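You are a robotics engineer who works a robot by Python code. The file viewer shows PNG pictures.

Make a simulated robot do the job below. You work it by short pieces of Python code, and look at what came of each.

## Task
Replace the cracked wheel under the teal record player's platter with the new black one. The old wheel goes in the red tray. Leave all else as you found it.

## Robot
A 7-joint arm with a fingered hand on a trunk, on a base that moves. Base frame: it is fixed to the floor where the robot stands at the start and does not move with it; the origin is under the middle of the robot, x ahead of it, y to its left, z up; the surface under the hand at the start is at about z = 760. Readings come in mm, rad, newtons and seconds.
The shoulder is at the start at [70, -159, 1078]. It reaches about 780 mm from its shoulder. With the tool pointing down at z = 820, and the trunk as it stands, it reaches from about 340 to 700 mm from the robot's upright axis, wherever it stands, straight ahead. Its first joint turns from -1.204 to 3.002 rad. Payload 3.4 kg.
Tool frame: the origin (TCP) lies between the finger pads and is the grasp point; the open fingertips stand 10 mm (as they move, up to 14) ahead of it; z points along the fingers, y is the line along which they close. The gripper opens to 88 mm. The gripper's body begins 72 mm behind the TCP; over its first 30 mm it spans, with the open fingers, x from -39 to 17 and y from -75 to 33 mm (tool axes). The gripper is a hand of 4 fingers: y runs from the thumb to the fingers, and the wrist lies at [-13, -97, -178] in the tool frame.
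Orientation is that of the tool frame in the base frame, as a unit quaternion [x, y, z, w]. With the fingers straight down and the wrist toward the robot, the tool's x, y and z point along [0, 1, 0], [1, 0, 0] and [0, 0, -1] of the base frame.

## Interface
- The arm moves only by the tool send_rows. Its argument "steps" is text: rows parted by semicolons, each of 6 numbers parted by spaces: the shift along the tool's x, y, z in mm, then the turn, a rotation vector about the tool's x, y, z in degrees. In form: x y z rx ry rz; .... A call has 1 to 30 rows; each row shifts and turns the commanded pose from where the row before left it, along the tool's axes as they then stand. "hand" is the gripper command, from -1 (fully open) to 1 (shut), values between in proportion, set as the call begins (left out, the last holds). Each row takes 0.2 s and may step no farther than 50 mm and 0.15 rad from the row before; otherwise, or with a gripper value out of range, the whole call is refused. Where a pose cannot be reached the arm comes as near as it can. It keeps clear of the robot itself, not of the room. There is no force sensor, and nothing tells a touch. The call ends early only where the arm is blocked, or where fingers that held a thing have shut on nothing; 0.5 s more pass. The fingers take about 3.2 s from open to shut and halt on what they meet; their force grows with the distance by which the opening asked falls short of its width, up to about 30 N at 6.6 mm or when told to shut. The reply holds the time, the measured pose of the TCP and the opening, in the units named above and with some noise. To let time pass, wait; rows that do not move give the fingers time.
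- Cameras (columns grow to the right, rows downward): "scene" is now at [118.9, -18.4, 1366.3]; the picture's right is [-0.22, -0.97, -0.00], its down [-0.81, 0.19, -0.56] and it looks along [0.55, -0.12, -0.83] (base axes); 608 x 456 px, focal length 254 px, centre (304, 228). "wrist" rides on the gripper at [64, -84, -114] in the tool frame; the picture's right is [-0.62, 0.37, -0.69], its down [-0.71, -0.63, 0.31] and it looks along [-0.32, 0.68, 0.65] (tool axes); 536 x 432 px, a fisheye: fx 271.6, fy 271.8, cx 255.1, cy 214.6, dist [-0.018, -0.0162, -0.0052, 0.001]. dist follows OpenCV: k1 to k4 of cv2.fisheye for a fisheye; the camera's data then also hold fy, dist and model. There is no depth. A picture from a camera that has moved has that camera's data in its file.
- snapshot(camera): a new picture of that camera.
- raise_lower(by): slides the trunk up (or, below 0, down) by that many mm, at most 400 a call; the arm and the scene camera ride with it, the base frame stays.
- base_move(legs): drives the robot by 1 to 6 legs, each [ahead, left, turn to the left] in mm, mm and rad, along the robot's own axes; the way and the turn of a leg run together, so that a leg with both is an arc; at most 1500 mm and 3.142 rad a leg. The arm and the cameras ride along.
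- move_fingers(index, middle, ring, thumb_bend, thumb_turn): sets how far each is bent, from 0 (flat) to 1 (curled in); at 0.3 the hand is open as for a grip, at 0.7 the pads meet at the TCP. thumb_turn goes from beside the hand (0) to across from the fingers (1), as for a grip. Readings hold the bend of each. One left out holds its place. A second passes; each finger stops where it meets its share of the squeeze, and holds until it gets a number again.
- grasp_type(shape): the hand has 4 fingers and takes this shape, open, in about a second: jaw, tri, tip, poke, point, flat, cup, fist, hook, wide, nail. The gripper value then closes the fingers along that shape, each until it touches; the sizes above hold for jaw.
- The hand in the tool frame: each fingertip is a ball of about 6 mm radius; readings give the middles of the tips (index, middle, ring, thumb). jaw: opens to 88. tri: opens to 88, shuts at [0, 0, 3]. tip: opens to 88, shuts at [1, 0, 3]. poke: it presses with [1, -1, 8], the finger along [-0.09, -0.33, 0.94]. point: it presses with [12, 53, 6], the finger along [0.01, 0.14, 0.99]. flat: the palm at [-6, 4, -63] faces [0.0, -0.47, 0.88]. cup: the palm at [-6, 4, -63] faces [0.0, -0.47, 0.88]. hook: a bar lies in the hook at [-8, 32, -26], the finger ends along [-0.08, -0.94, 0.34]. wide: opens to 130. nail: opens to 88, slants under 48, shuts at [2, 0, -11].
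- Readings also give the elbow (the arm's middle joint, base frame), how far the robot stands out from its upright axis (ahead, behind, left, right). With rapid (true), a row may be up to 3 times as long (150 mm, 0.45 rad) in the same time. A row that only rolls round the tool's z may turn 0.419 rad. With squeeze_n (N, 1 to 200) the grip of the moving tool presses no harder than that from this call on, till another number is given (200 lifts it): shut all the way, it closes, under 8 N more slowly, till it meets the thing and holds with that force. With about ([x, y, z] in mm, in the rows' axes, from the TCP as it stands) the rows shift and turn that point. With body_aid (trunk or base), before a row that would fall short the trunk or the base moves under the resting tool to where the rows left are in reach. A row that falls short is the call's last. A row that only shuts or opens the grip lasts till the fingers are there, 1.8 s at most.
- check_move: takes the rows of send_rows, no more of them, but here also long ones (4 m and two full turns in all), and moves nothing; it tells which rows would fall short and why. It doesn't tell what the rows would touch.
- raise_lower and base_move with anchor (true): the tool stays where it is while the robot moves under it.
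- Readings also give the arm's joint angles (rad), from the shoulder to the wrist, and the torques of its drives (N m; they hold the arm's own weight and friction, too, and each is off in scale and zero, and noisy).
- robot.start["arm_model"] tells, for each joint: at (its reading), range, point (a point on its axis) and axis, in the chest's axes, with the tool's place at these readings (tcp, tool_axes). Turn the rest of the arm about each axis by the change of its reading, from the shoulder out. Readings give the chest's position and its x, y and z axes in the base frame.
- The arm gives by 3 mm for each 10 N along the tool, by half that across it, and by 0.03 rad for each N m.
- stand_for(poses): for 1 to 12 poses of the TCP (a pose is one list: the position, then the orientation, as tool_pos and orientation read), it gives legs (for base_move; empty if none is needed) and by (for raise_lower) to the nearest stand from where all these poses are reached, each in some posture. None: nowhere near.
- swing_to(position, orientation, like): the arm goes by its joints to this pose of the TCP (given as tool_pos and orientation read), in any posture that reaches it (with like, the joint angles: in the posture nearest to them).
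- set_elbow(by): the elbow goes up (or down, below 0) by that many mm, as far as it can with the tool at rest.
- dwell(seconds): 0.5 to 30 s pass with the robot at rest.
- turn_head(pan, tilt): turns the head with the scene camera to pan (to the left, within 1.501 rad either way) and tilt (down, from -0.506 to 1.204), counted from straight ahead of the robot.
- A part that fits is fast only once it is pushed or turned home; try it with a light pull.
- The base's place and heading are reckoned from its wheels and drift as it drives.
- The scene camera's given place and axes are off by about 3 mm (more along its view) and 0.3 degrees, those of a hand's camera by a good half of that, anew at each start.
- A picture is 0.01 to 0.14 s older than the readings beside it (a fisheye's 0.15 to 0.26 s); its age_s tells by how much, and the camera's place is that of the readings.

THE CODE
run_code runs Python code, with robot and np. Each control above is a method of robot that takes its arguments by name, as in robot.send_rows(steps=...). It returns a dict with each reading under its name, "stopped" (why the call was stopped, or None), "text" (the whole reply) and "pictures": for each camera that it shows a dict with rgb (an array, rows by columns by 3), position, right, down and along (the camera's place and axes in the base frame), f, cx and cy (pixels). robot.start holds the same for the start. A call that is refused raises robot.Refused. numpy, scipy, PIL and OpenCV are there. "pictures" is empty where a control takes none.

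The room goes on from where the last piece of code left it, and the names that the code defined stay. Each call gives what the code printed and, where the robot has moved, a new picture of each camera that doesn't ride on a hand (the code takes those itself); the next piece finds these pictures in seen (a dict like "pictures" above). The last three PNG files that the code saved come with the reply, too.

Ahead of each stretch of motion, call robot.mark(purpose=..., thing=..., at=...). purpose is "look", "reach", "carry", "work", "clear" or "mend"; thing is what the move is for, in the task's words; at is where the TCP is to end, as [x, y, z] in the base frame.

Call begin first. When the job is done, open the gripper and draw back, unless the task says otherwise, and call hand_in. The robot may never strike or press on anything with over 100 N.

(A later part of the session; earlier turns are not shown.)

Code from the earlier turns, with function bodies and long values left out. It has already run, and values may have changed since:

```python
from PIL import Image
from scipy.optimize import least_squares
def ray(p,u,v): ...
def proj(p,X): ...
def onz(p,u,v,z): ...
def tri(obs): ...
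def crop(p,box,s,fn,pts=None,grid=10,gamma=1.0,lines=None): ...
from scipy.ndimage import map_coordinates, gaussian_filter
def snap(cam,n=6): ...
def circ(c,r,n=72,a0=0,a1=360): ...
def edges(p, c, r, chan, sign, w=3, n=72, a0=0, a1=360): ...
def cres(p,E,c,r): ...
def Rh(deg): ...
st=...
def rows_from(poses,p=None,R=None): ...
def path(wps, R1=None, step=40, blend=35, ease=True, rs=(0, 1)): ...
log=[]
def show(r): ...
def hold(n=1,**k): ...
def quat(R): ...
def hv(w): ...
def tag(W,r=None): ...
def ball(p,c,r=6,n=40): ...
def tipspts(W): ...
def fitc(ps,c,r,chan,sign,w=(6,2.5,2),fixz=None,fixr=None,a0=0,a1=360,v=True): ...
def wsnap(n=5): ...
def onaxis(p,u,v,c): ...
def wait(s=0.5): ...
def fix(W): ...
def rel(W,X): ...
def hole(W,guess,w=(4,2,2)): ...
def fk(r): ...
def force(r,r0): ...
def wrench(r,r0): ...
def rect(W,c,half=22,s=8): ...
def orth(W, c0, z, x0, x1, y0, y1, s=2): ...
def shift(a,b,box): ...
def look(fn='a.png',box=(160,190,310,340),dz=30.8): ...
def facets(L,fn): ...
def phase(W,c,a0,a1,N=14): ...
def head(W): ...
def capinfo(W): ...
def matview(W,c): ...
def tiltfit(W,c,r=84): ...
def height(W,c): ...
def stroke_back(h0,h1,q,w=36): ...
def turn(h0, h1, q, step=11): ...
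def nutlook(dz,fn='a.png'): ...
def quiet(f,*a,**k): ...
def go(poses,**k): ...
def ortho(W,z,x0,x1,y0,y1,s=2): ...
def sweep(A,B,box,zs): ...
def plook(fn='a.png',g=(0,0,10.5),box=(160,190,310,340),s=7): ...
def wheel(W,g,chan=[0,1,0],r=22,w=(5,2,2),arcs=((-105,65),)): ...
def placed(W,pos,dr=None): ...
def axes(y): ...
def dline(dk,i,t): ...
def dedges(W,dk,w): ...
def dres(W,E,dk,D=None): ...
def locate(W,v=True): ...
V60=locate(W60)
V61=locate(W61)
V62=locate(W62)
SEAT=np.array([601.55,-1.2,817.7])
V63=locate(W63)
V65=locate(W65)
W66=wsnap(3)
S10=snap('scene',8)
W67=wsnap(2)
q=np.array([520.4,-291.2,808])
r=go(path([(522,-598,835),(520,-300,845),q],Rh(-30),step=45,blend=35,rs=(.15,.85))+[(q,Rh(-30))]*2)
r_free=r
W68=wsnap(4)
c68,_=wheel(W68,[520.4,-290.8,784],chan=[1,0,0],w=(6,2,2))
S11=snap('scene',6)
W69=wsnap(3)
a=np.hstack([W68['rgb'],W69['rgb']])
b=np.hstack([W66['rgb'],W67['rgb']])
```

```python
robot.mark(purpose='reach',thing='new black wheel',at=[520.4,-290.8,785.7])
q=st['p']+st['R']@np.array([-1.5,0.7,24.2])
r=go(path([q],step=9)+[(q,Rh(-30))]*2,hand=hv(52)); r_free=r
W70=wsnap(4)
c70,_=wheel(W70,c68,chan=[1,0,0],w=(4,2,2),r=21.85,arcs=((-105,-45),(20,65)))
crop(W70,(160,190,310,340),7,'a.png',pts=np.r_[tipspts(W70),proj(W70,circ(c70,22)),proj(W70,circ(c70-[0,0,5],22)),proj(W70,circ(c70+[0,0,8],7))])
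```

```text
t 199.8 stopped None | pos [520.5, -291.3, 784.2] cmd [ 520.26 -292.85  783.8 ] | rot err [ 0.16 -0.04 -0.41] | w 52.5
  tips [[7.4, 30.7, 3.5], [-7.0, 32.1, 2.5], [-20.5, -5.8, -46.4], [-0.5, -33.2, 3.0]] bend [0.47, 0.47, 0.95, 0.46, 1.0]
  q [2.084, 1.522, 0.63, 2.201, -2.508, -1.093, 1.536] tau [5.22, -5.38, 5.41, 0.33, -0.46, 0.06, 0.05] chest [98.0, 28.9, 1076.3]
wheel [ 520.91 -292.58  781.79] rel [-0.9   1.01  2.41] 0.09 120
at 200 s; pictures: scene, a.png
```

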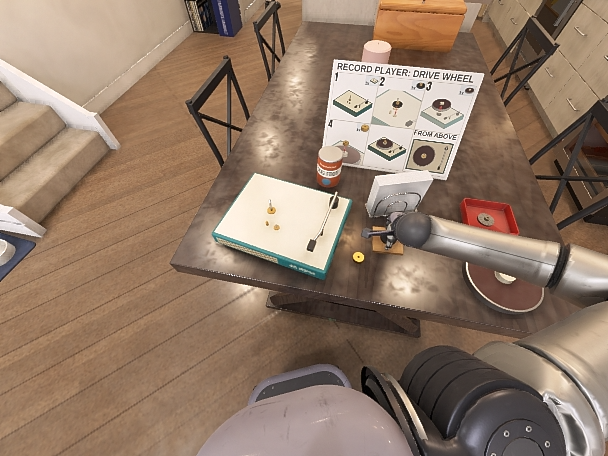

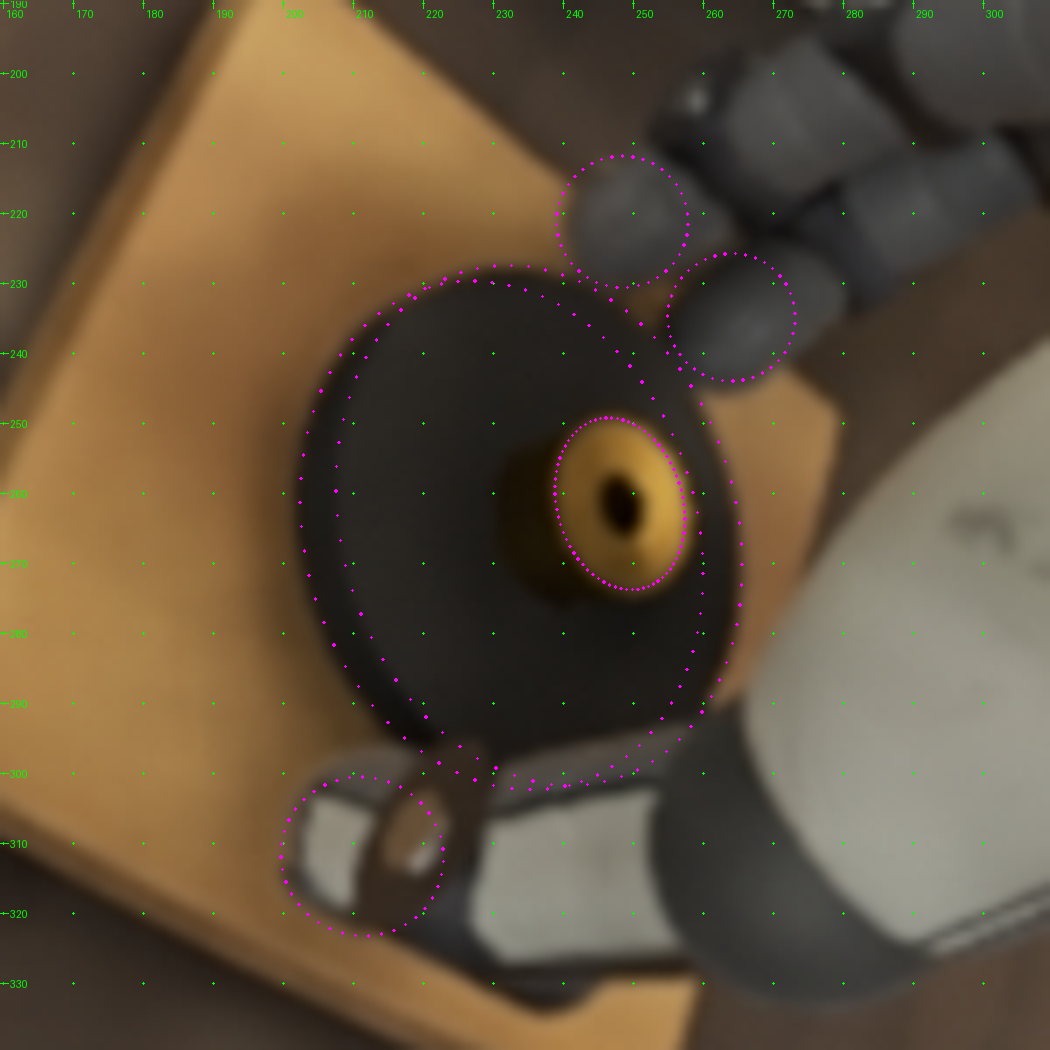

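```python
q=st['p']+st['R']@np.array([-0.3,0.8,0.9])
r=go([(q,Rh(-30))]*2)
r=hold(1,hand=1,squeeze_n=12)
W71=wsnap(3);crop(W71,(160,190,310,340),7,'b.png')
robot.mark(purpose='carry',thing='new black wheel: lift it off its block',at=[520.4,-291,812])
r=go([(q+[0,0,z],Rh(-30)) for z in (2,5,9,14,20,24,24)]);print(wrench(r,r_free))
W72=wsnap(4)
crop(W72,(160,190,310,340),7,'a.png')
```

```text
t 200.6 stopped None | pos [521.0, -292.3, 784.1] cmd [ 520.8  -293.51  782.9 ] | rot err [ 0.16 -0.04 -0.41] | w 52.6
  tips [[7.4, 30.7, 3.5], [-7.0, 32.1, 2.5], [-20.5, -5.8, -46.4], [-0.5, -33.2, 3.0]] bend [0.47, 0.47, 0.95, 0.46, 1.0]
  q [2.084, 1.522, 0.63, 2.196, -2.508, -1.087, 1.534] tau [5.24, -4.74, 5.61, 0.54, -0.41, 0.07, -0.03] chest [98.1, 28.9, 1076.3]
t 202.2 stopped None | pos [521.0, -292.4, 784.0] cmd [ 520.8  -293.51  782.9 ] | rot err [ 0.16 -0.04 -0.41] | w 35.4
  tips [[6.8, 23.2, 3.8], [-6.9, 23.0, 3.0], [-20.3, -5.9, -50.9], [-0.2, -26.9, 3.4]] bend [0.54, 0.54, 0.99, 0.55, 1.0]
  q [2.082, 1.522, 0.63, 2.196, -2.51, -1.087, 1.534] tau [5.85, -5.38, 5.74, 0.67, -0.41, -0.01, 0.01] chest [98.1, 28.9, 1076.3]
t 203.9 stopped None | pos [520.8, -291.5, 808.1] cmd [ 520.8  -293.51  806.9 ] | rot err [ 0.16 -0.04 -0.41] | w 35.3
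  tips [[6.8, 23.2, 3.8], [-6.9, 23.0, 3.0], [-20.7, -4.1, -54.7], [-0.2, -26.9, 3.4]] bend [0.54, 0.54, 1.0, 0.55, 1.0]
  q [2.138, 1.571, 0.674, 2.229, -2.442, -1.152, 1.447] tau [5.97, -5.23, 6.29, 0.94, -0.34, -0.06, -0.06] chest [98.0, 28.9, 1076.3]
[-3.27  0.55  4.49  0.08]
at 204 s; pictures: scene, b.png, a.png
```

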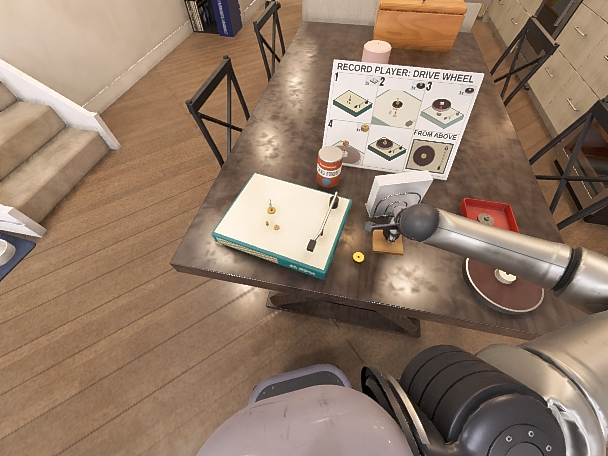

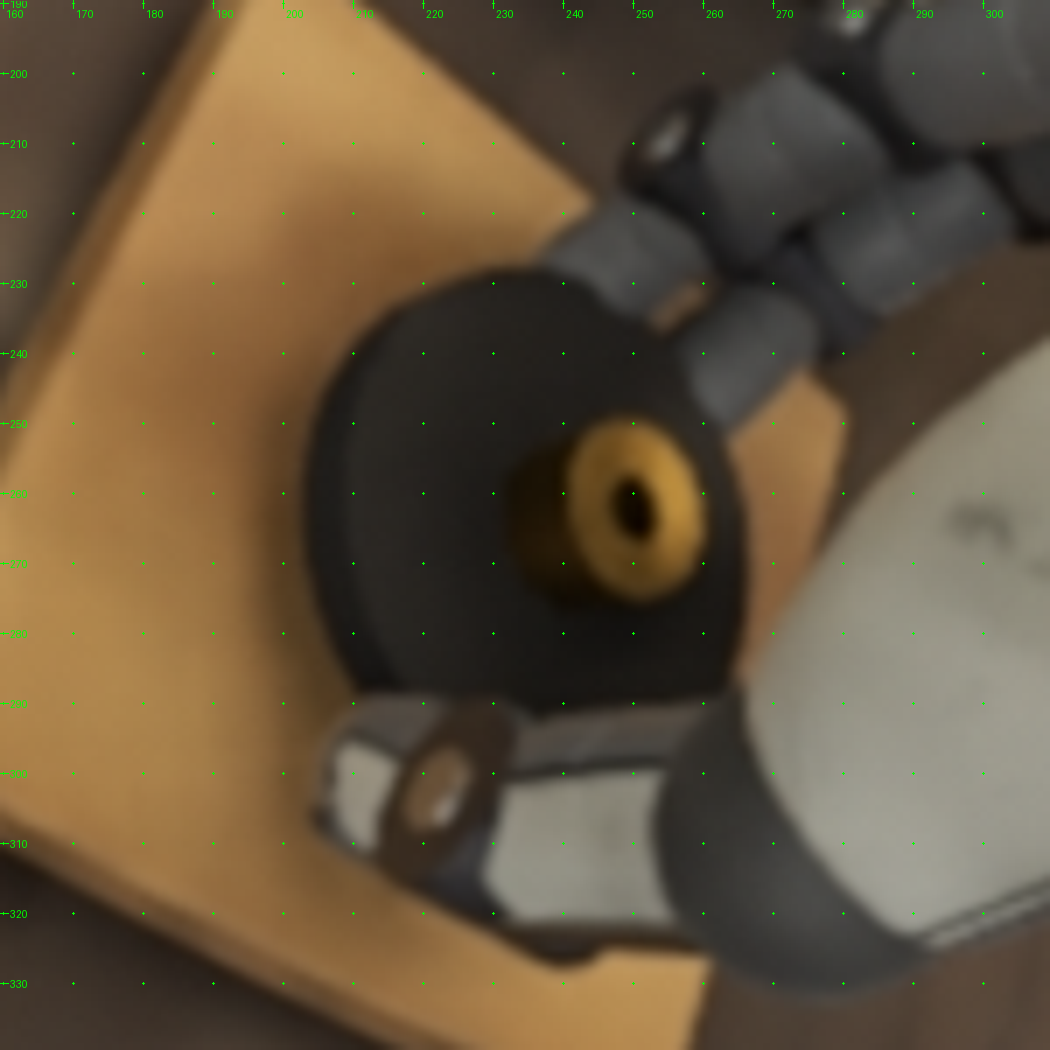

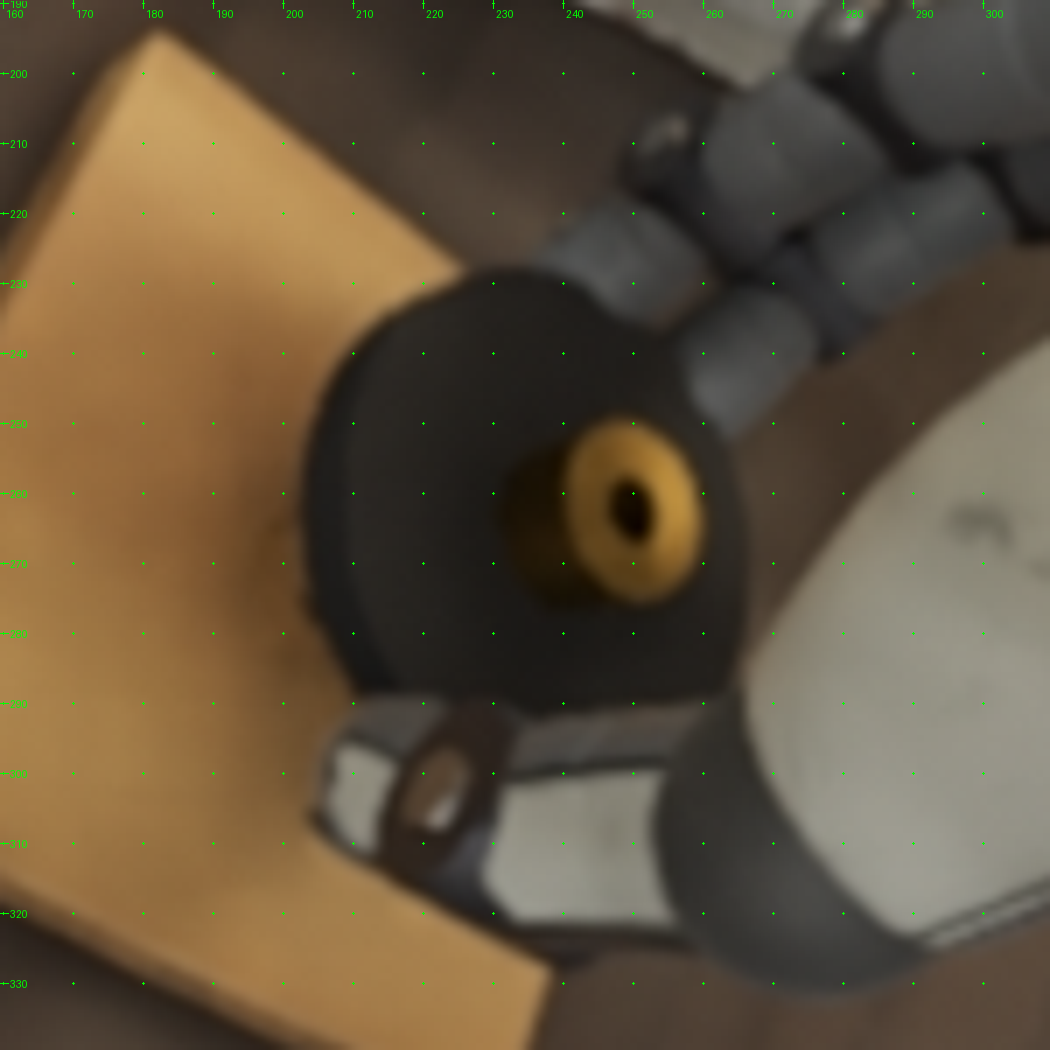

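```python
robot.mark(purpose='carry',thing='new black wheel: onto its pin',at=[602,-1,819.5])
q=np.array([600.0,-0.2,880])
r=go(path([(521,-290,880),(545,-160,890),(592,-18,890),q],Rh(-30),step=42,blend=40)+[(q,Rh(-30))]*2)
W73=wsnap(5);V73=locate(W73)
crop(V73,(150,200,290,320),8,'a.png',pts=np.r_[proj(V73,circ([*SEAT[:2],812.7],7)),proj(V73,circ([*SEAT[:2],825],1.5,20))])
```

```text
t 207.1 stopped None | pos [600.3, 2.1, 880.1] cmd [600.   -0.2 880. ] | rot err [ 0.2   0.11 -0.41] | w 35.3
  tips [[6.8, 23.2, 3.8], [-6.9, 23.0, 3.0], [-20.7, -4.1, -54.7], [-0.2, -26.9, 3.4]] bend [0.54, 0.54, 1.0, 0.55, 1.0]
  q [1.969, 0.41, 1.079, 1.888, -1.923, -1.414, 2.044] tau [12.4, 0.03, 5.82, -1.57, -0.43, -0.25, -0.01] chest [99.3, 28.4, 1077.8]
located tcp [601.43  -0.15 880.77] reading [600.3   2.1 880.1] cmd [600.   -0.2 880. ] drot [0.08 0.09 0.15] 0.07 [60, 47, 17, 67]
at 207 s; pictures: scene, a.png
```

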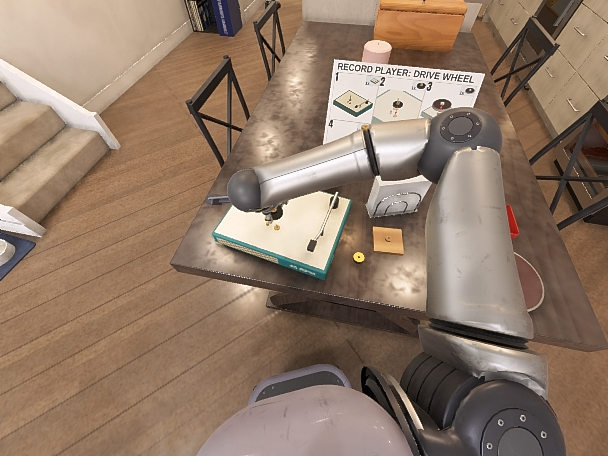

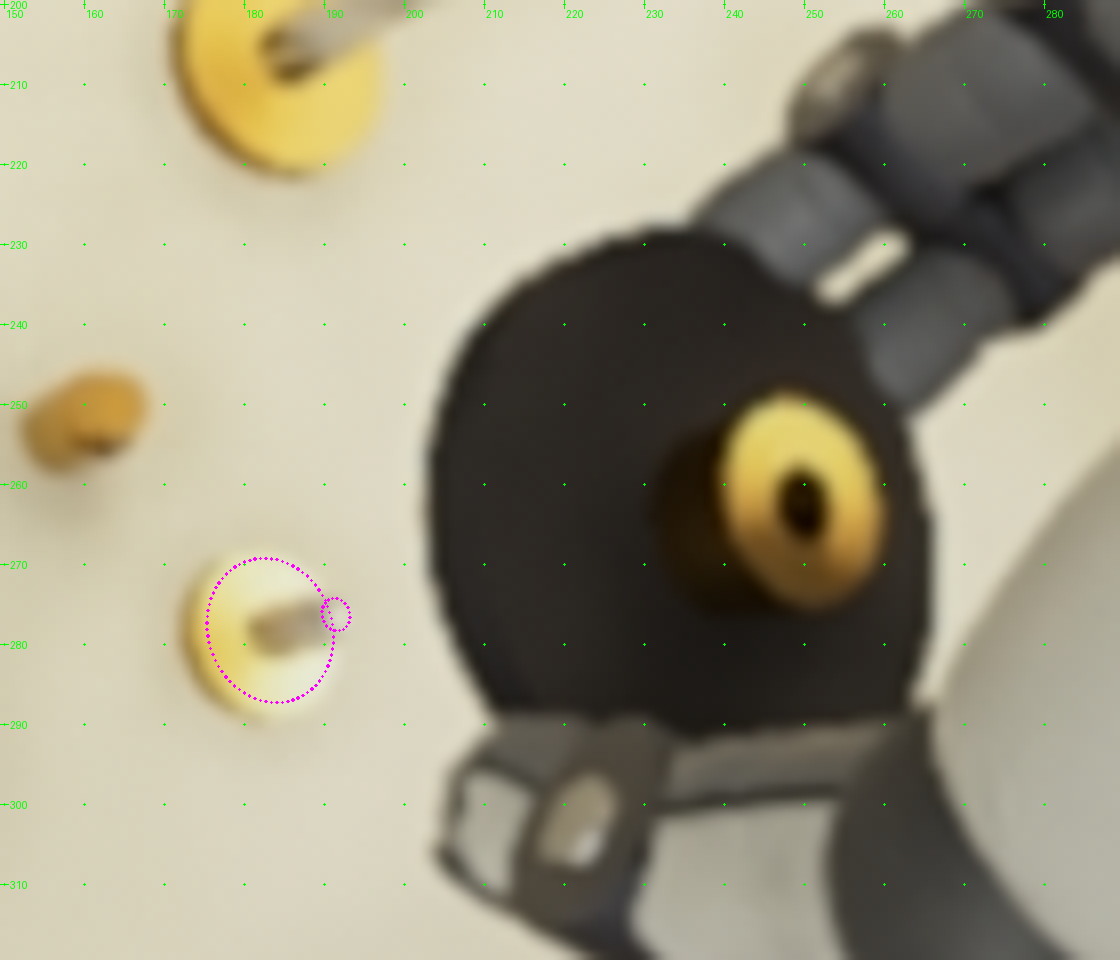

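```python
def lin(W):
    V=dict(W);V['rgb']=255*(np.clip(W['rgb'],0,255)/255)**2.2;return V
def tcirc(c,r,n,k=720):
    n=n/np.linalg.norm(n);a=np.cross([0,1.,0],n);a/=np.linalg.norm(a);b=np.cross(n,a);t=np.linspace(0,2*np.pi,k,endpoint=False)[:,None];return c+r*(np.cos(t)*a+np.sin(t)*b)
def pres(p,E,P):
    C=proj(p,P);k=len(C);i=np.linalg.norm(E[:,None,:2]-C[None],axis=2).argmin(1);t=C[(i+1)%k]-C[i-1];nn=np.c_[t[:,1],-t[:,0]];nn/=np.linalg.norm(nn,axis=1)[:,None]
    return ((E[:,:2]-C[i])*nn).sum(1)
def wheel2(W,g,top=((-92,-52),(33,58)),bot=((75,150),),chan=[0,1,0],tw=30):
    h=head(W);x=np.r_[g,0,0,2.4]
    for w in (4,2,2):
        c=x[:3]
        Et=np.concatenate([edges(W,c,22,chan,1,w=w,n=25,a0=h+a,a1=h+b) for a,b in top]);Eb=np.concatenate([edges(W,c-[0,0,5],22,chan,1,w=w,n=35,a0=h+a,a1=h+b) for a,b in bot]) if bot else np.zeros((0,3))
        Eh=edges(W,c+[0,0,8],2.4,[1,0,0],1,w=min(w,2.5),n=24)
        def f(x):
            n=np.array([x[3],x[4],1]);return np.r_[pres(W,Et,tcirc(x[:3],22,n)),pres(W,Eb,tcirc(x[:3]-5*n,22,n)),pres(W,Eh,tcirc(x[:3]+8*n,x[5],n)),x[3:5]*tw]
        o=least_squares(f,x,loss='cauchy',f_scale=.3 if w<3 else 1,x_scale=[1,1,1,.02,.02,1]);x=o.x
    print('wheel',x[:3],'rel',rel(W,x[:3]),'tilt',np.degrees(x[3:5]),'hole r',x[5].round(2),np.median(abs(o.fun)).round(2));return x
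g=V73['tp']+V73['tR']@np.array([-.5,0,1.])
x73=wheel2(V73,g);x73l=wheel2(lin(V73),g)
g=V65['tp']+V65['tR']@np.array([-.5,0,2.])
wheel2(V65,g,bot=((75,115),));wheel2(lin(V65),g,bot=((75,115),))
for V in (V60,V61): wheel2(V,SEAT,top=((-100,-20),(-20,60)),bot=None);wheel2(lin(V),SEAT,top=((-100,-20),(-20,60)),bot=None)
# boss foot and pin
h=head(V73)
Eb=edges(V73,[*SEAT[:2],809.2],8,[0,0,1],1,w=2.5,n=40,a0=h+60,a1=h+200)
print(least_squares(lambda x:cres(V73,Eb,[x[0],x[1],809.2],8),SEAT[:2],loss='cauchy',f_scale=.3).x,least_squares(lambda x:cres(V73,Eb,[x[0],x[1],809.2],x[2]),[*SEAT[:2],8],loss='cauchy',f_scale=.3).x)
W=dict(V73);a=V73['rgb'];W['rgb']=(a-gaussian_filter(a,(3,3,0)))*2+a*.8
crop(W,(165,262,205,295),26,'a.png',pts=np.r_[proj(V73,circ([*SEAT[:2],809.2],8)),proj(V73,circ([*SEAT[:2],812.7],8)),proj(V73,circ([*SEAT[:2],812.7],2,20)),proj(V73,circ([*SEAT[:2],825],2,20))])
```

```text
wheel [600.28   0.24 881.16] rel [-0.24 -1.19 -0.38] tilt [-0.05 -1.65] hole r 2.37 0.12
wheel [599.79   1.46 882.63] rel [ 0.57 -2.24 -1.84] tilt [ 0.3  -1.44] hole r 2.7 0.13
wheel [599.91   0.53 847.4 ] rel [ 0.6  -2.01  0.32] tilt [ 1.79 -0.9 ] hole r 2.57 0.17
wheel [599.78   0.89 847.88] rel [ 0.85 -2.3  -0.16] tilt [ 1.6 -0.5] hole r 2.77 0.13
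wheel [601.62  -1.41 816.77] rel [-1.05 -0.92 52.32] tilt [0.04 0.23] hole r 2.9 0.08
wheel [601.42  -0.92 817.61] rel [-0.73 -1.34 51.48] tilt [-0.03  0.15] hole r 2.98 0.07
wheel [601.35  -0.9  818.35] rel [ 1.06 -1.3  13.89] tilt [-0.15  0.03] hole r 2.82 0.09
wheel [601.17  -0.45 818.97] rel [ 1.36 -1.68 13.28] tilt [-0.03  0.15] hole r 2.91 0.07
[601.51  -0.82] [601.7   -1.97   9.02]
at 207 s; pictures: a.png
```

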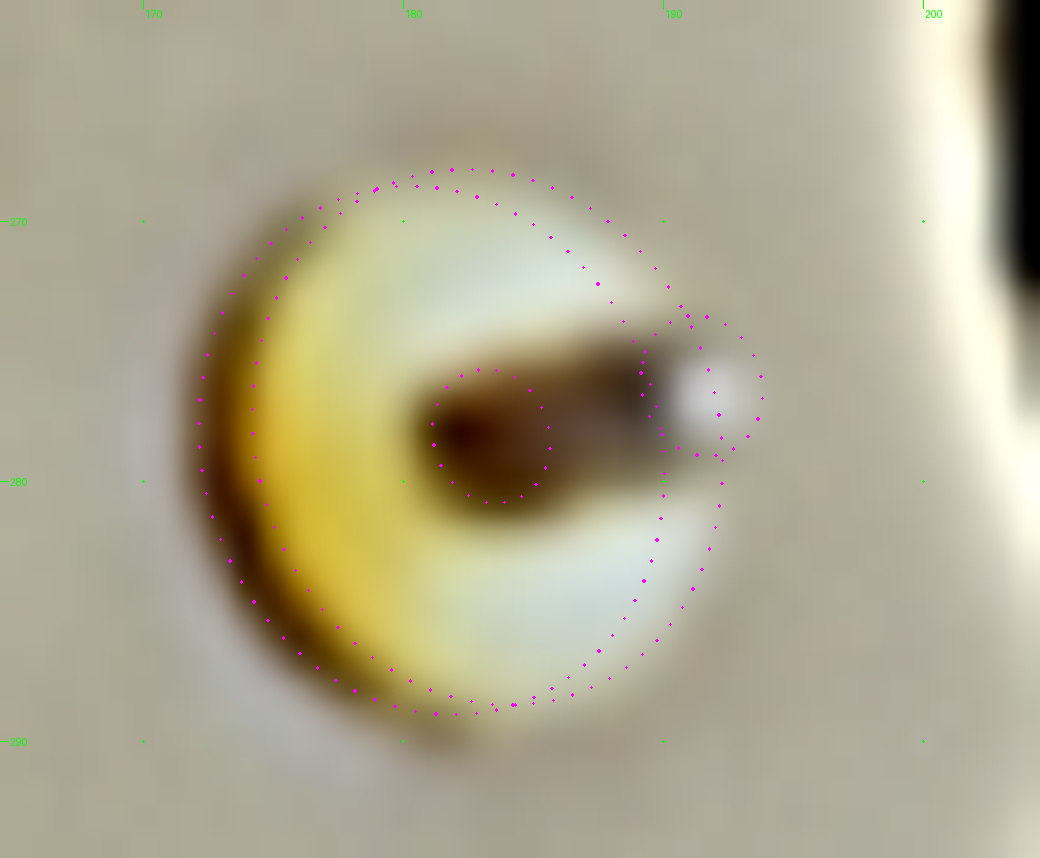

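```python
q=np.array([600.5,-0.5,832.0])
r=go(path([q],step=16)+[(q,Rh(-30))]*2); r_free=r
W74=wsnap(4);V74=locate(W74)
WR=np.array([-0.6,-0.7,0.3])
def holepx(V,g): return hole(V,V['tp']+V['tR']@np.array(g),w=(3,2,2))[1]
print(holepx(V73,WR-[0,0,8]),holepx(V74,WR-[0,0,8]),'err',V74['tp']+V74['tR']@WR-SEAT)
crop(V74,(160,190,310,340),7,'a.png')
```

```text
t 208.7 stopped None | pos [602.1, 0.5, 832.8] cmd [600.5  -0.5 832. ] | rot err [ 0.24  0.27 -0.51] | w 35.3
  tips [[6.8, 23.2, 3.8], [-6.9, 23.0, 3.0], [-20.7, -4.1, -54.7], [-0.2, -26.9, 3.4]] bend [0.54, 0.54, 1.0, 0.55, 1.0]
  q [1.871, 0.382, 1.026, 1.864, -2.025, -1.368, 2.112] tau [11.69, -0.97, 5.49, -1.56, -0.46, -0.22, 0.05] chest [99.3, 28.4, 1077.8]
located tcp [601.44  -0.79 834.04] reading [602.1   0.5 832.8] cmd [600.5  -0.5 832. ] drot [-0.05  0.21  0.21] 0.07 [49, 45, 35, 66]
[249.95 262.53] [249.95 262.51] err [-1.02  0.24 16.04]
at 209 s; pictures: scene, a.png
```

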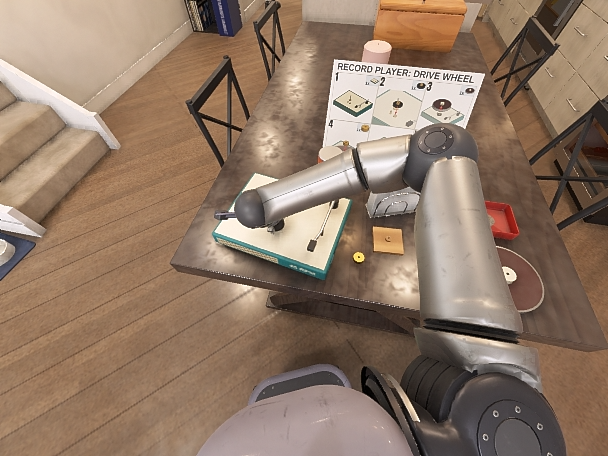

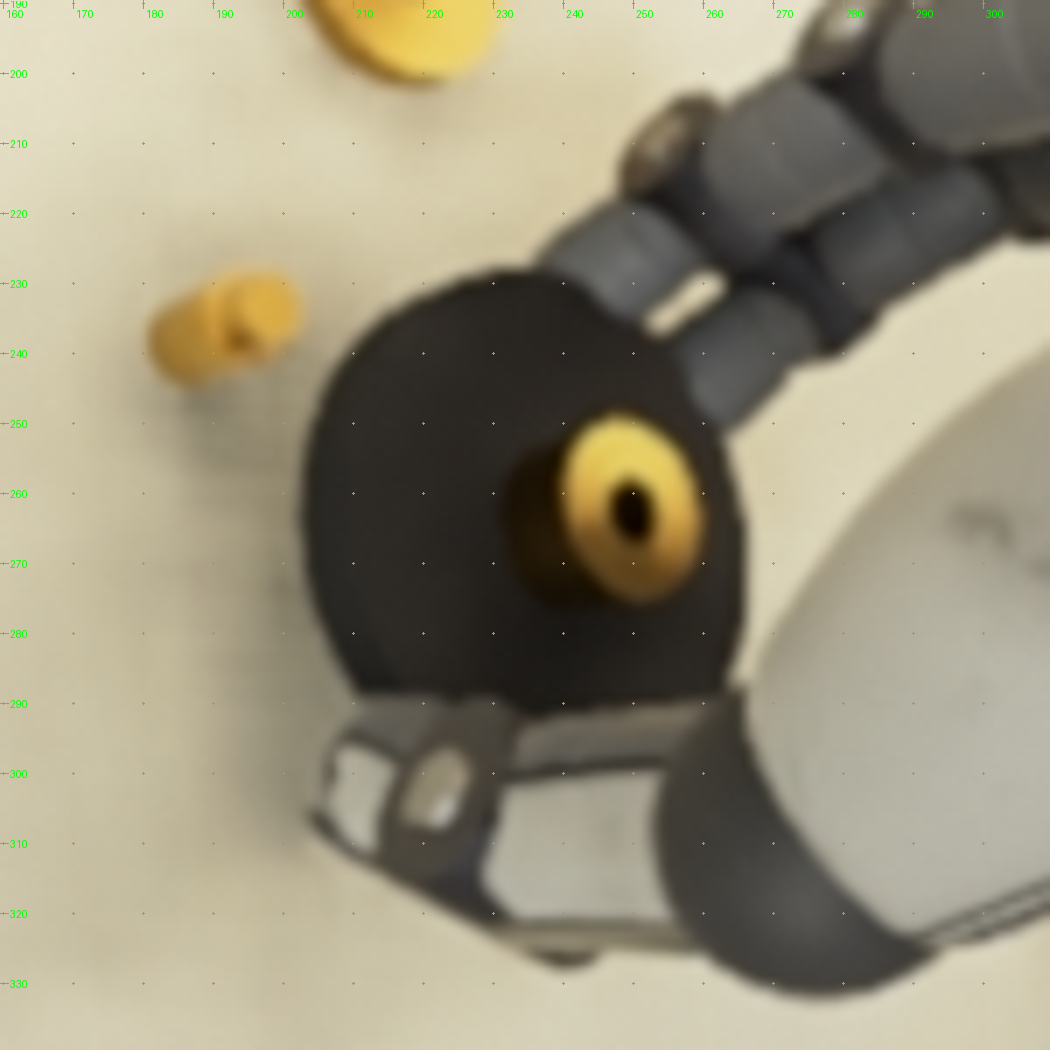

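```python
q=np.array([601.4,-0.75,832.0])
r=go([(q-[0,0,z],Rh(-30)) for z in (1,3,5.5,8,8)])
W75=wsnap(4);V75=locate(W75)
print(holepx(V75,WR-[0,0,8]),'err',V75['tp']+V75['tR']@WR-SEAT,wrench(r,r_free))
crop(V75,(160,190,310,340),7,'a.png')
```

```text
t 209.8 stopped None | pos [602.6, 1.0, 826.1] cmd [601.4   -0.75 824.  ] | rot err [ 0.04  0.16 -0.41] | w 35.2
  tips [[6.8, 23.2, 3.8], [-6.9, 23.0, 3.0], [-20.7, -4.1, -54.7], [-0.2, -26.9, 3.4]] bend [0.54, 0.54, 1.0, 0.55, 1.0]
  q [1.859, 0.377, 1.016, 1.855, -2.037, -1.358, 2.119] tau [11.5, -1.15, 5.29, -1.75, -0.56, -0.15, 0.05] chest [99.2, 28.4, 1077.8]
located tcp [602.58  -0.93 827.85] reading [602.6   1.  826.1] cmd [601.4   -0.75 824.  ] drot [-0.01  0.01  0.08] 0.09 [46, 40, 32, 65]
[249.94 262.65] err [0.12 0.11 9.85] [ 0.99  0.09 -1.02  0.02]
at 210 s; pictures: scene, a.png
```

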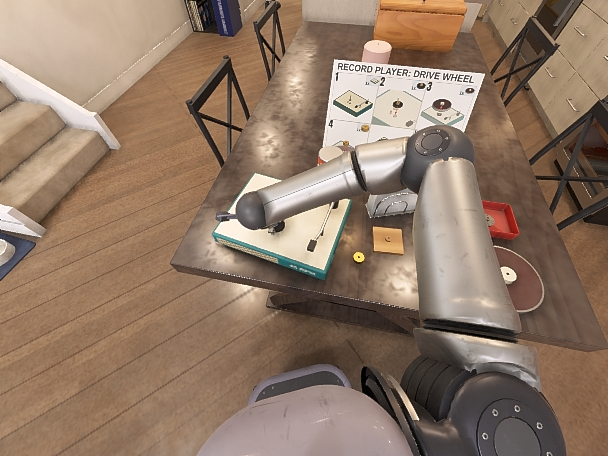

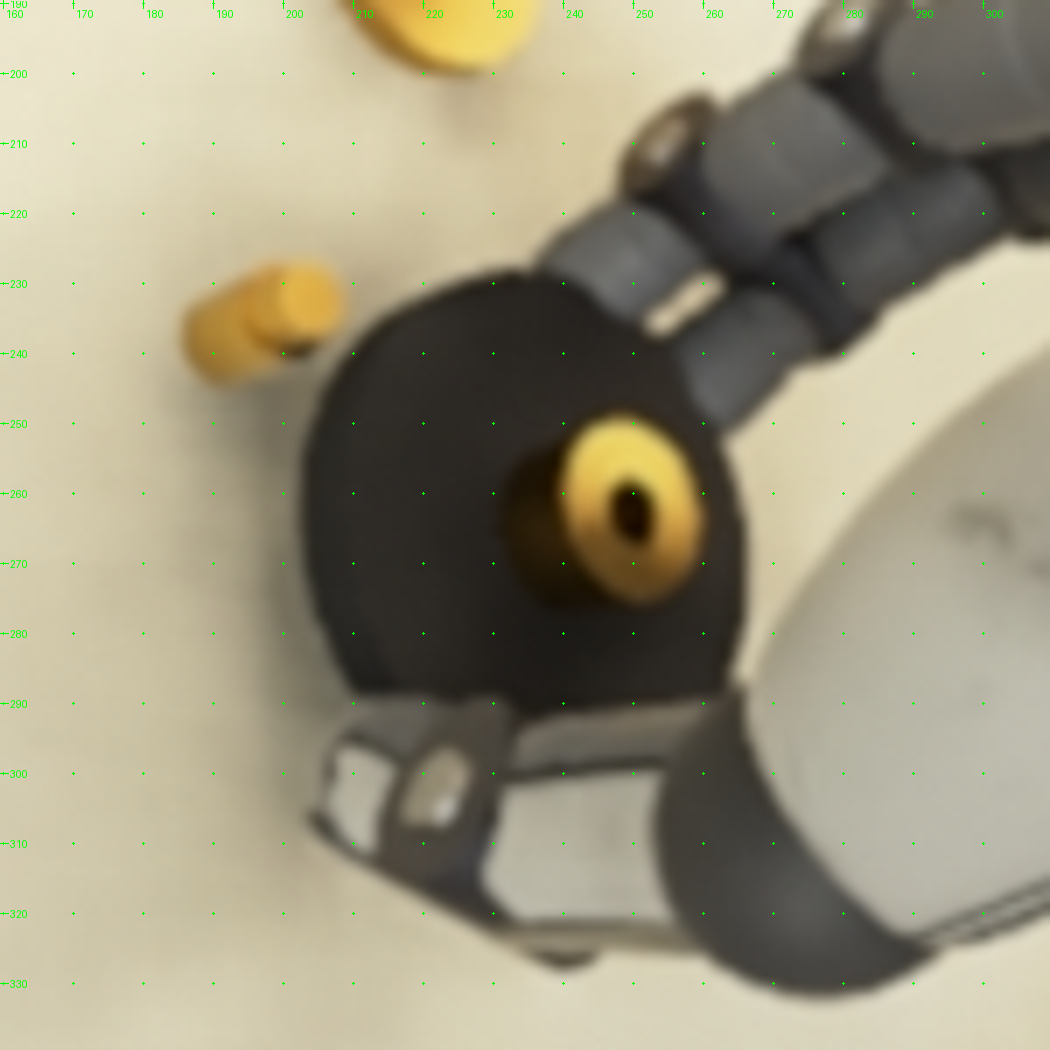

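```python
robot.mark(purpose='work',thing='new black wheel: down on its pin',at=[602.5,-1,819.3])
q=np.array([601.3,-0.8,824.0])
r=go([(q-[0,0,z],Rh(-30)) for z in (2.5,5,7.5,9,9,9)])
W76=wsnap(4);V76=locate(W76)
print(holepx(V76,WR-[0,0,8]),'err',V76['tp']+V76['tR']@WR-SEAT,wrench(r,r_free))
crop(V76,(160,190,310,340),7,'a.png',pts=np.r_[proj(V76,circ(SEAT,22)),proj(V76,circ(SEAT-[0,0,5],22)),proj(V76,circ(SEAT+[0,0,8],7))])
```

```text
t 211.0 stopped None | pos [602.6, 0.0, 819.2] cmd [601.3  -0.8 815. ] | rot err [ 0.11 -0.2  -0.51] | w 35.2
  tips [[6.8, 23.2, 3.8], [-6.9, 23.0, 3.0], [-20.7, -4.1, -54.7], [-0.2, -26.9, 3.4]] bend [0.54, 0.54, 1.0, 0.55, 1.0]
  q [1.848, 0.37, 1.004, 1.85, -2.054, -1.349, 2.135] tau [8.92, -1.27, 3.36, -0.06, 0.35, 0.15, -0.08] chest [98.7, 28.4, 1076.4]
located tcp [602.28  -0.58 819.83] reading [602.6   0.  819.2] cmd [601.3  -0.8 815. ] drot [-0.05  0.07  0.23] 0.1 [45, 41, 33, 65]
[249.79 262.63] err [-0.18  0.46  1.82] [-1.69  0.07 -6.83  0.07]
at 211 s; pictures: scene, a.png
```

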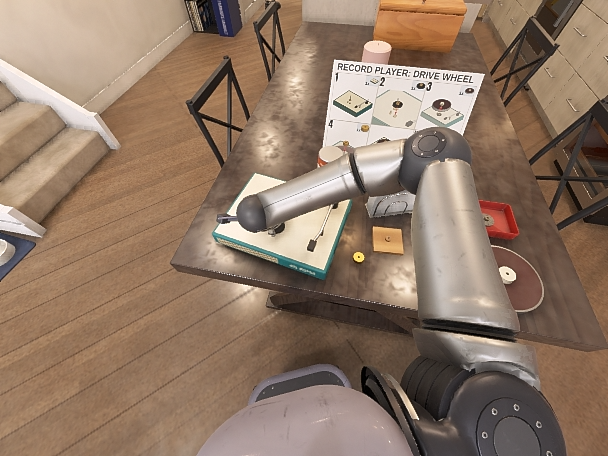

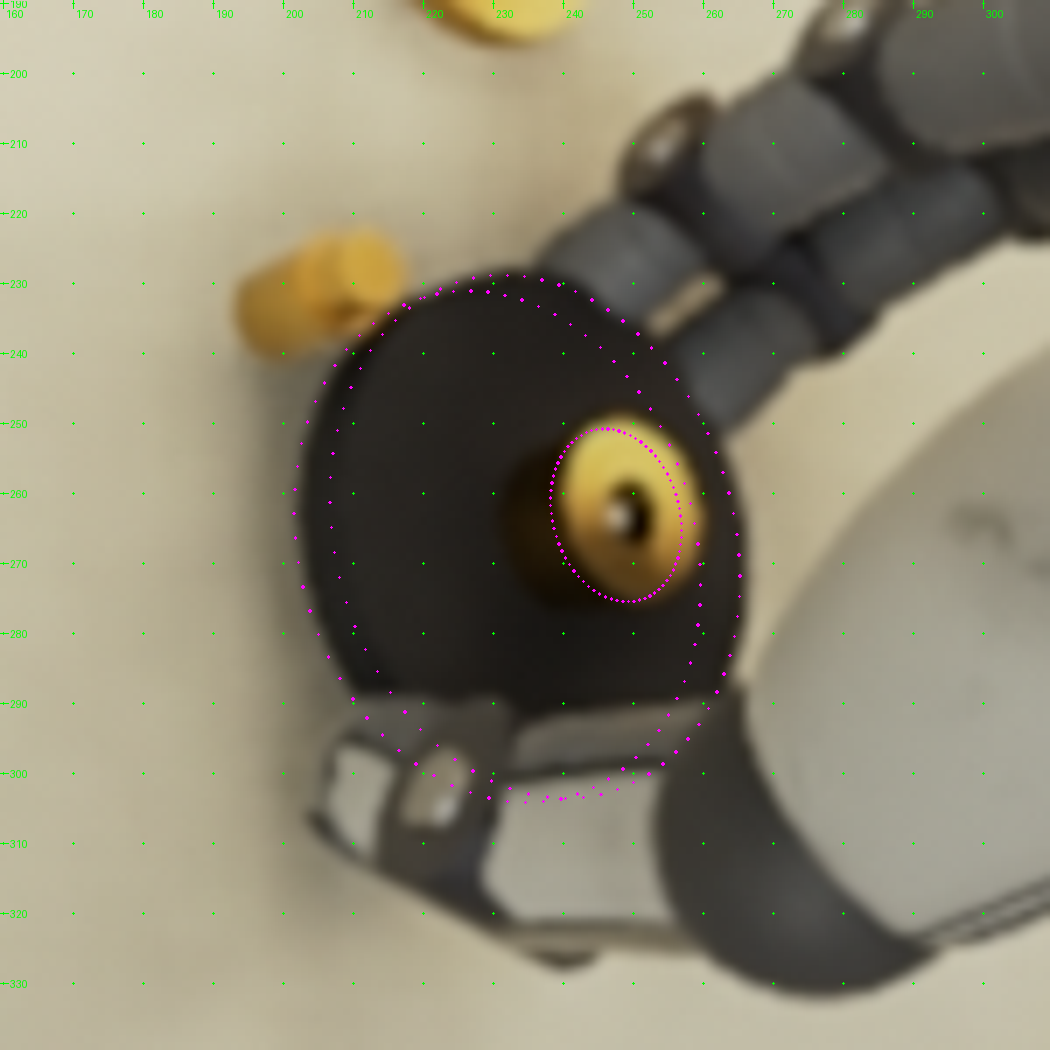

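```python
robot.mark(purpose='clear',thing='new black wheel',at=[602,-1,820])
q=np.array([601.0,-0.8,817.8])
r=go([(q,Rh(-30))]*3,hand=hv(54))
r=wait()
W77=wsnap(4);V77=locate(W77)
def hubz(V):
    ch,rh=fitc([V],SEAT+[0,0,8],7,[1,0,-1],-1,w=(3,2),fixz=SEAT[2]+8,v=False); return onaxis(V,*proj(V,ch)[0],SEAT),round(rh,2)
for V in (V60,V62,V63,V76,V77): print(hubz(V))
crop(V77,(190,215,280,310),11,'a.png',pts=np.r_[proj(V77,circ(SEAT,22)),proj(V77,circ(SEAT-[0,0,5],22)),proj(V77,circ(SEAT+[0,0,8],7))])
crop(V62,(190,215,280,310),11,'b.png',pts=np.r_[proj(V62,circ(SEAT,22)),proj(V62,circ(SEAT-[0,0,5],22)),proj(V62,circ(SEAT+[0,0,8],7))])
```

```text
t 212.2 stopped None | pos [602.5, -0.3, 819.0] cmd [601.   -0.8 817.8] | rot err [ 0.1   0.06 -0.41] | w 55.2
  tips [[7.1, 37.1, 4.1], [-7.4, 35.4, 3.1], [-21.1, -6.0, -47.2], [-0.3, -33.7, 2.2]] bend [0.42, 0.44, 0.96, 0.47, 0.99]
  q [1.85, 0.37, 1.004, 1.852, -2.049, -1.349, 2.131] tau [11.69, -0.13, 5.25, -1.7, -0.31, -0.21, -0.06] chest [100.0, 28.8, 1076.1]
t 212.7 stopped None | pos [602.8, -0.2, 819.5] cmd [601.   -0.8 817.8] | rot err [ 0.06 -0.1  -0.41] | w 54.9
  tips [[7.4, 33.0, 3.4], [-7.4, 35.4, 3.1], [-21.1, -6.3, -46.8], [0.1, -34.0, 3.1]] bend [0.46, 0.43, 0.95, 0.45, 0.99]
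  q [1.85, 0.37, 1.004, 1.852, -2.049, -1.349, 2.129] tau [11.44, -0.53, 4.66, -0.93, -0.1, -0.37, -0.07] chest [99.9, 28.9, 1076.1]
located tcp [602.22  -0.93 819.62] reading [602.8  -0.2 819.5] cmd [601.   -0.8 817.8] drot [-0.05  0.06  0.15] 0.09 [45, 40, 31, 65]
(array([601.45,  -1.24, 825.12]), np.float64(6.97))
(array([601.62,  -1.17, 825.9 ]), np.float64(6.9))
(array([601.46,  -1.24, 825.73]), np.float64(7.03))
(array([601.7 ,  -1.14, 827.56]), np.float64(7.44))
(array([601.62,  -1.17, 826.2 ]), np.float64(7.29))
at 213 s; pictures: scene, a.png, b.png
```

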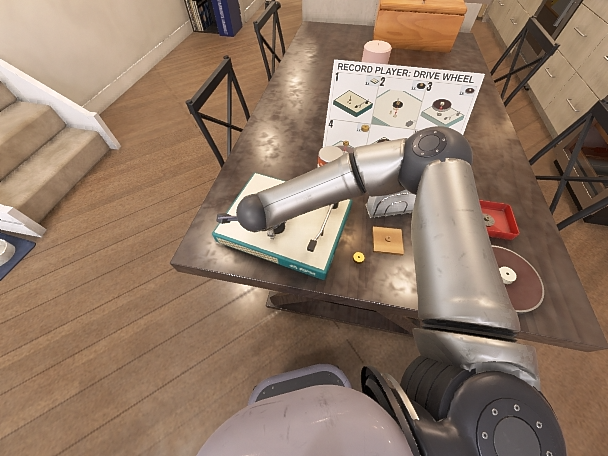

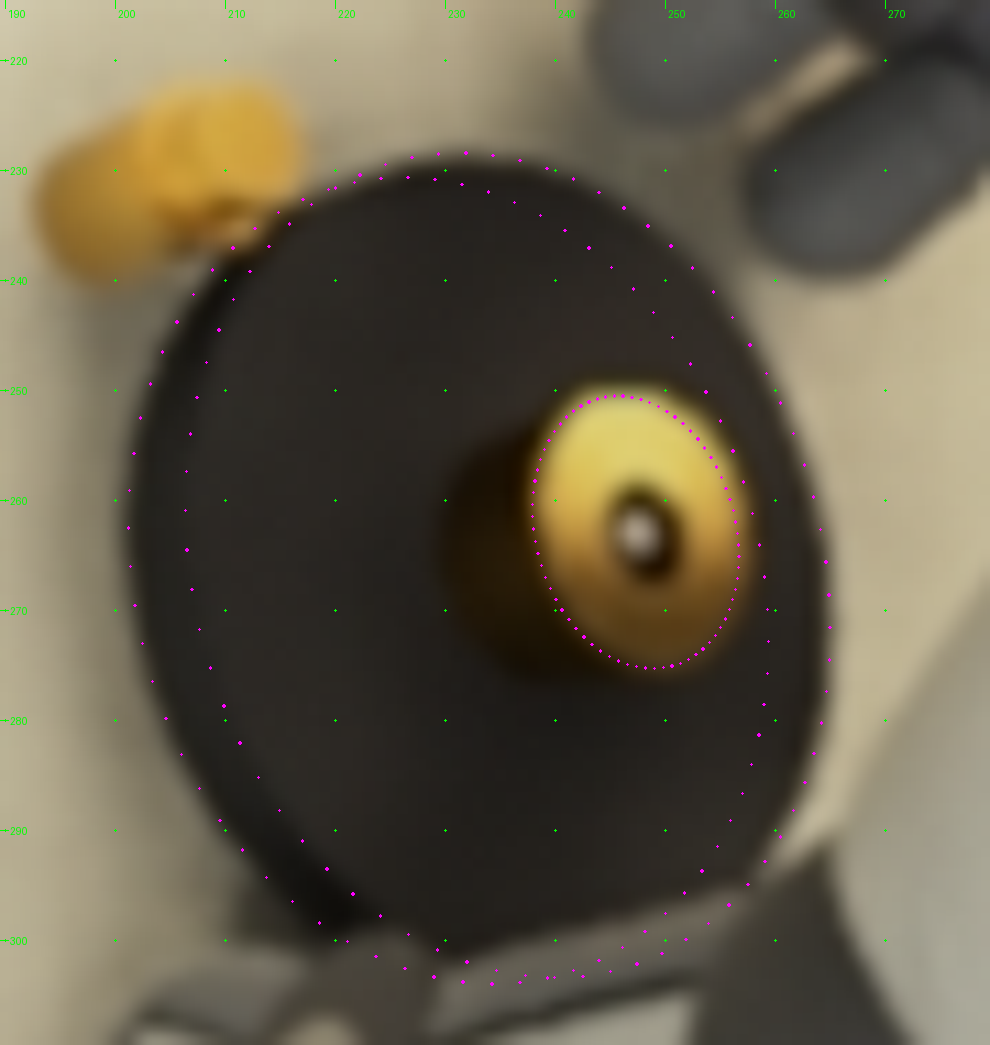

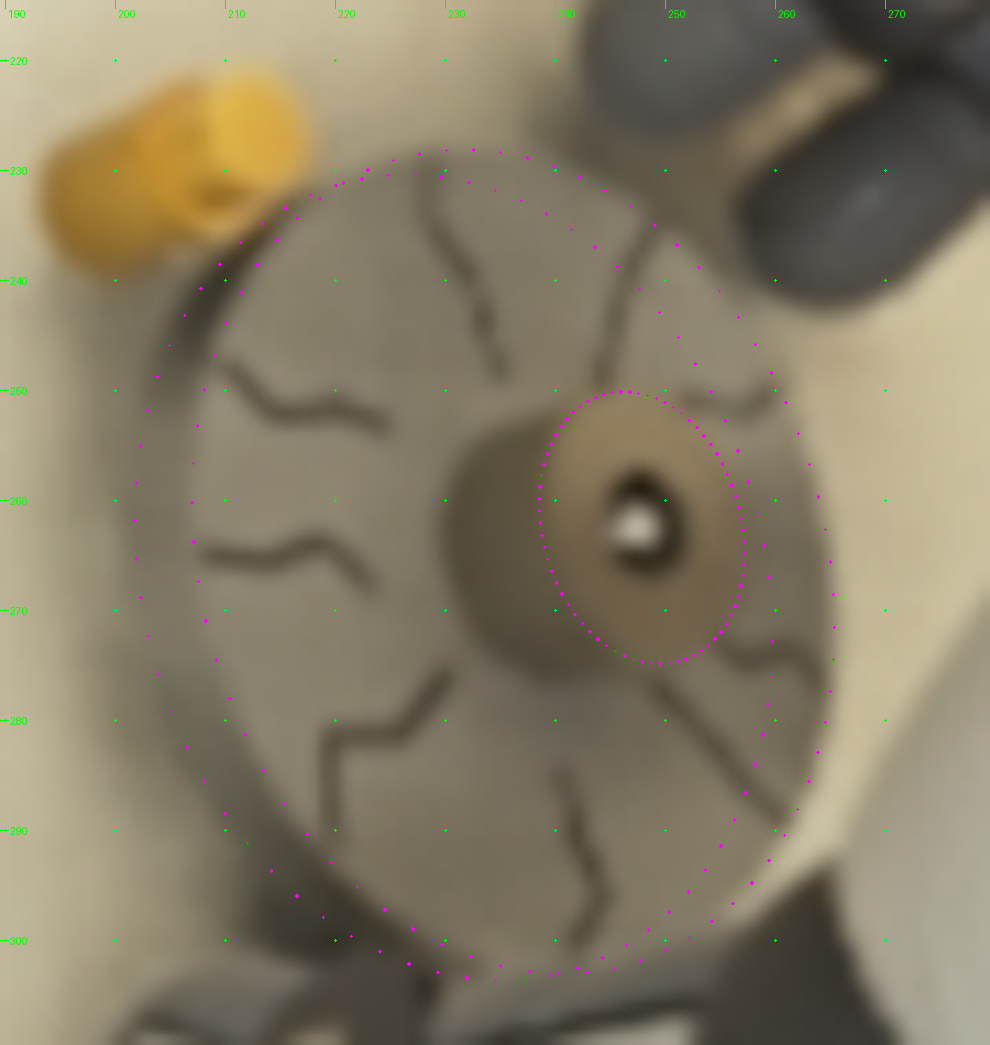

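```python
pc=onz(S11,507,273,793.5)+np.array([406.9,-442.2,793.5])-onz(S10,463.9,260.3,793.5);print(pc)
robot.mark(purpose='reach',thing='platter',at=[float(pc[0]),float(pc[1]),822])
q=np.array([pc[0]+1,pc[1]-1,822])
r=go(path([(600,-2,892),(520,-210,890),(q[0],q[1],865),q],Rh(-30),step=45,blend=30)+[(q,Rh(-30))]*2); r_free=r
W78=wsnap(3);crop(W78,(0,0,536,432),2,'b.png',grid=0)
W78=plook(g=(0,0,42))
S12=snap('scene',4);crop(S12,(205,160,360,285),6,'c.png',grid=0)
```

```text
[ 353.   -524.41  793.5 ]
t 217.6 stopped None | pos [353.7, -523.6, 822.9] cmd [ 354.   -525.41  822.  ] | rot err [ 0.    0.   -0.16] | w 54.1
  tips [[7.4, 33.0, 3.4], [-7.4, 33.0, 4.4], [-21.1, -6.3, -46.8], [0.1, -34.0, 3.1]] bend [0.46, 0.45, 0.95, 0.45, 0.99]
  q [2.183, 2.426, 1.187, 1.916, -2.03, -1.115, 0.075] tau [-1.13, -7.68, 5.68, 2.49, -0.09, 0.29, 0.02] chest [97.5, 27.5, 1077.9]
>> mat [ 353.2  -523.09  780.81] tilt [ 0.21 -0.24] 0.07 rel [ 0.18 -0.64 42.09] wrench [0. 0. 0. 0.]
at 218 s; pictures: scene, b.png, a.png, c.png
```

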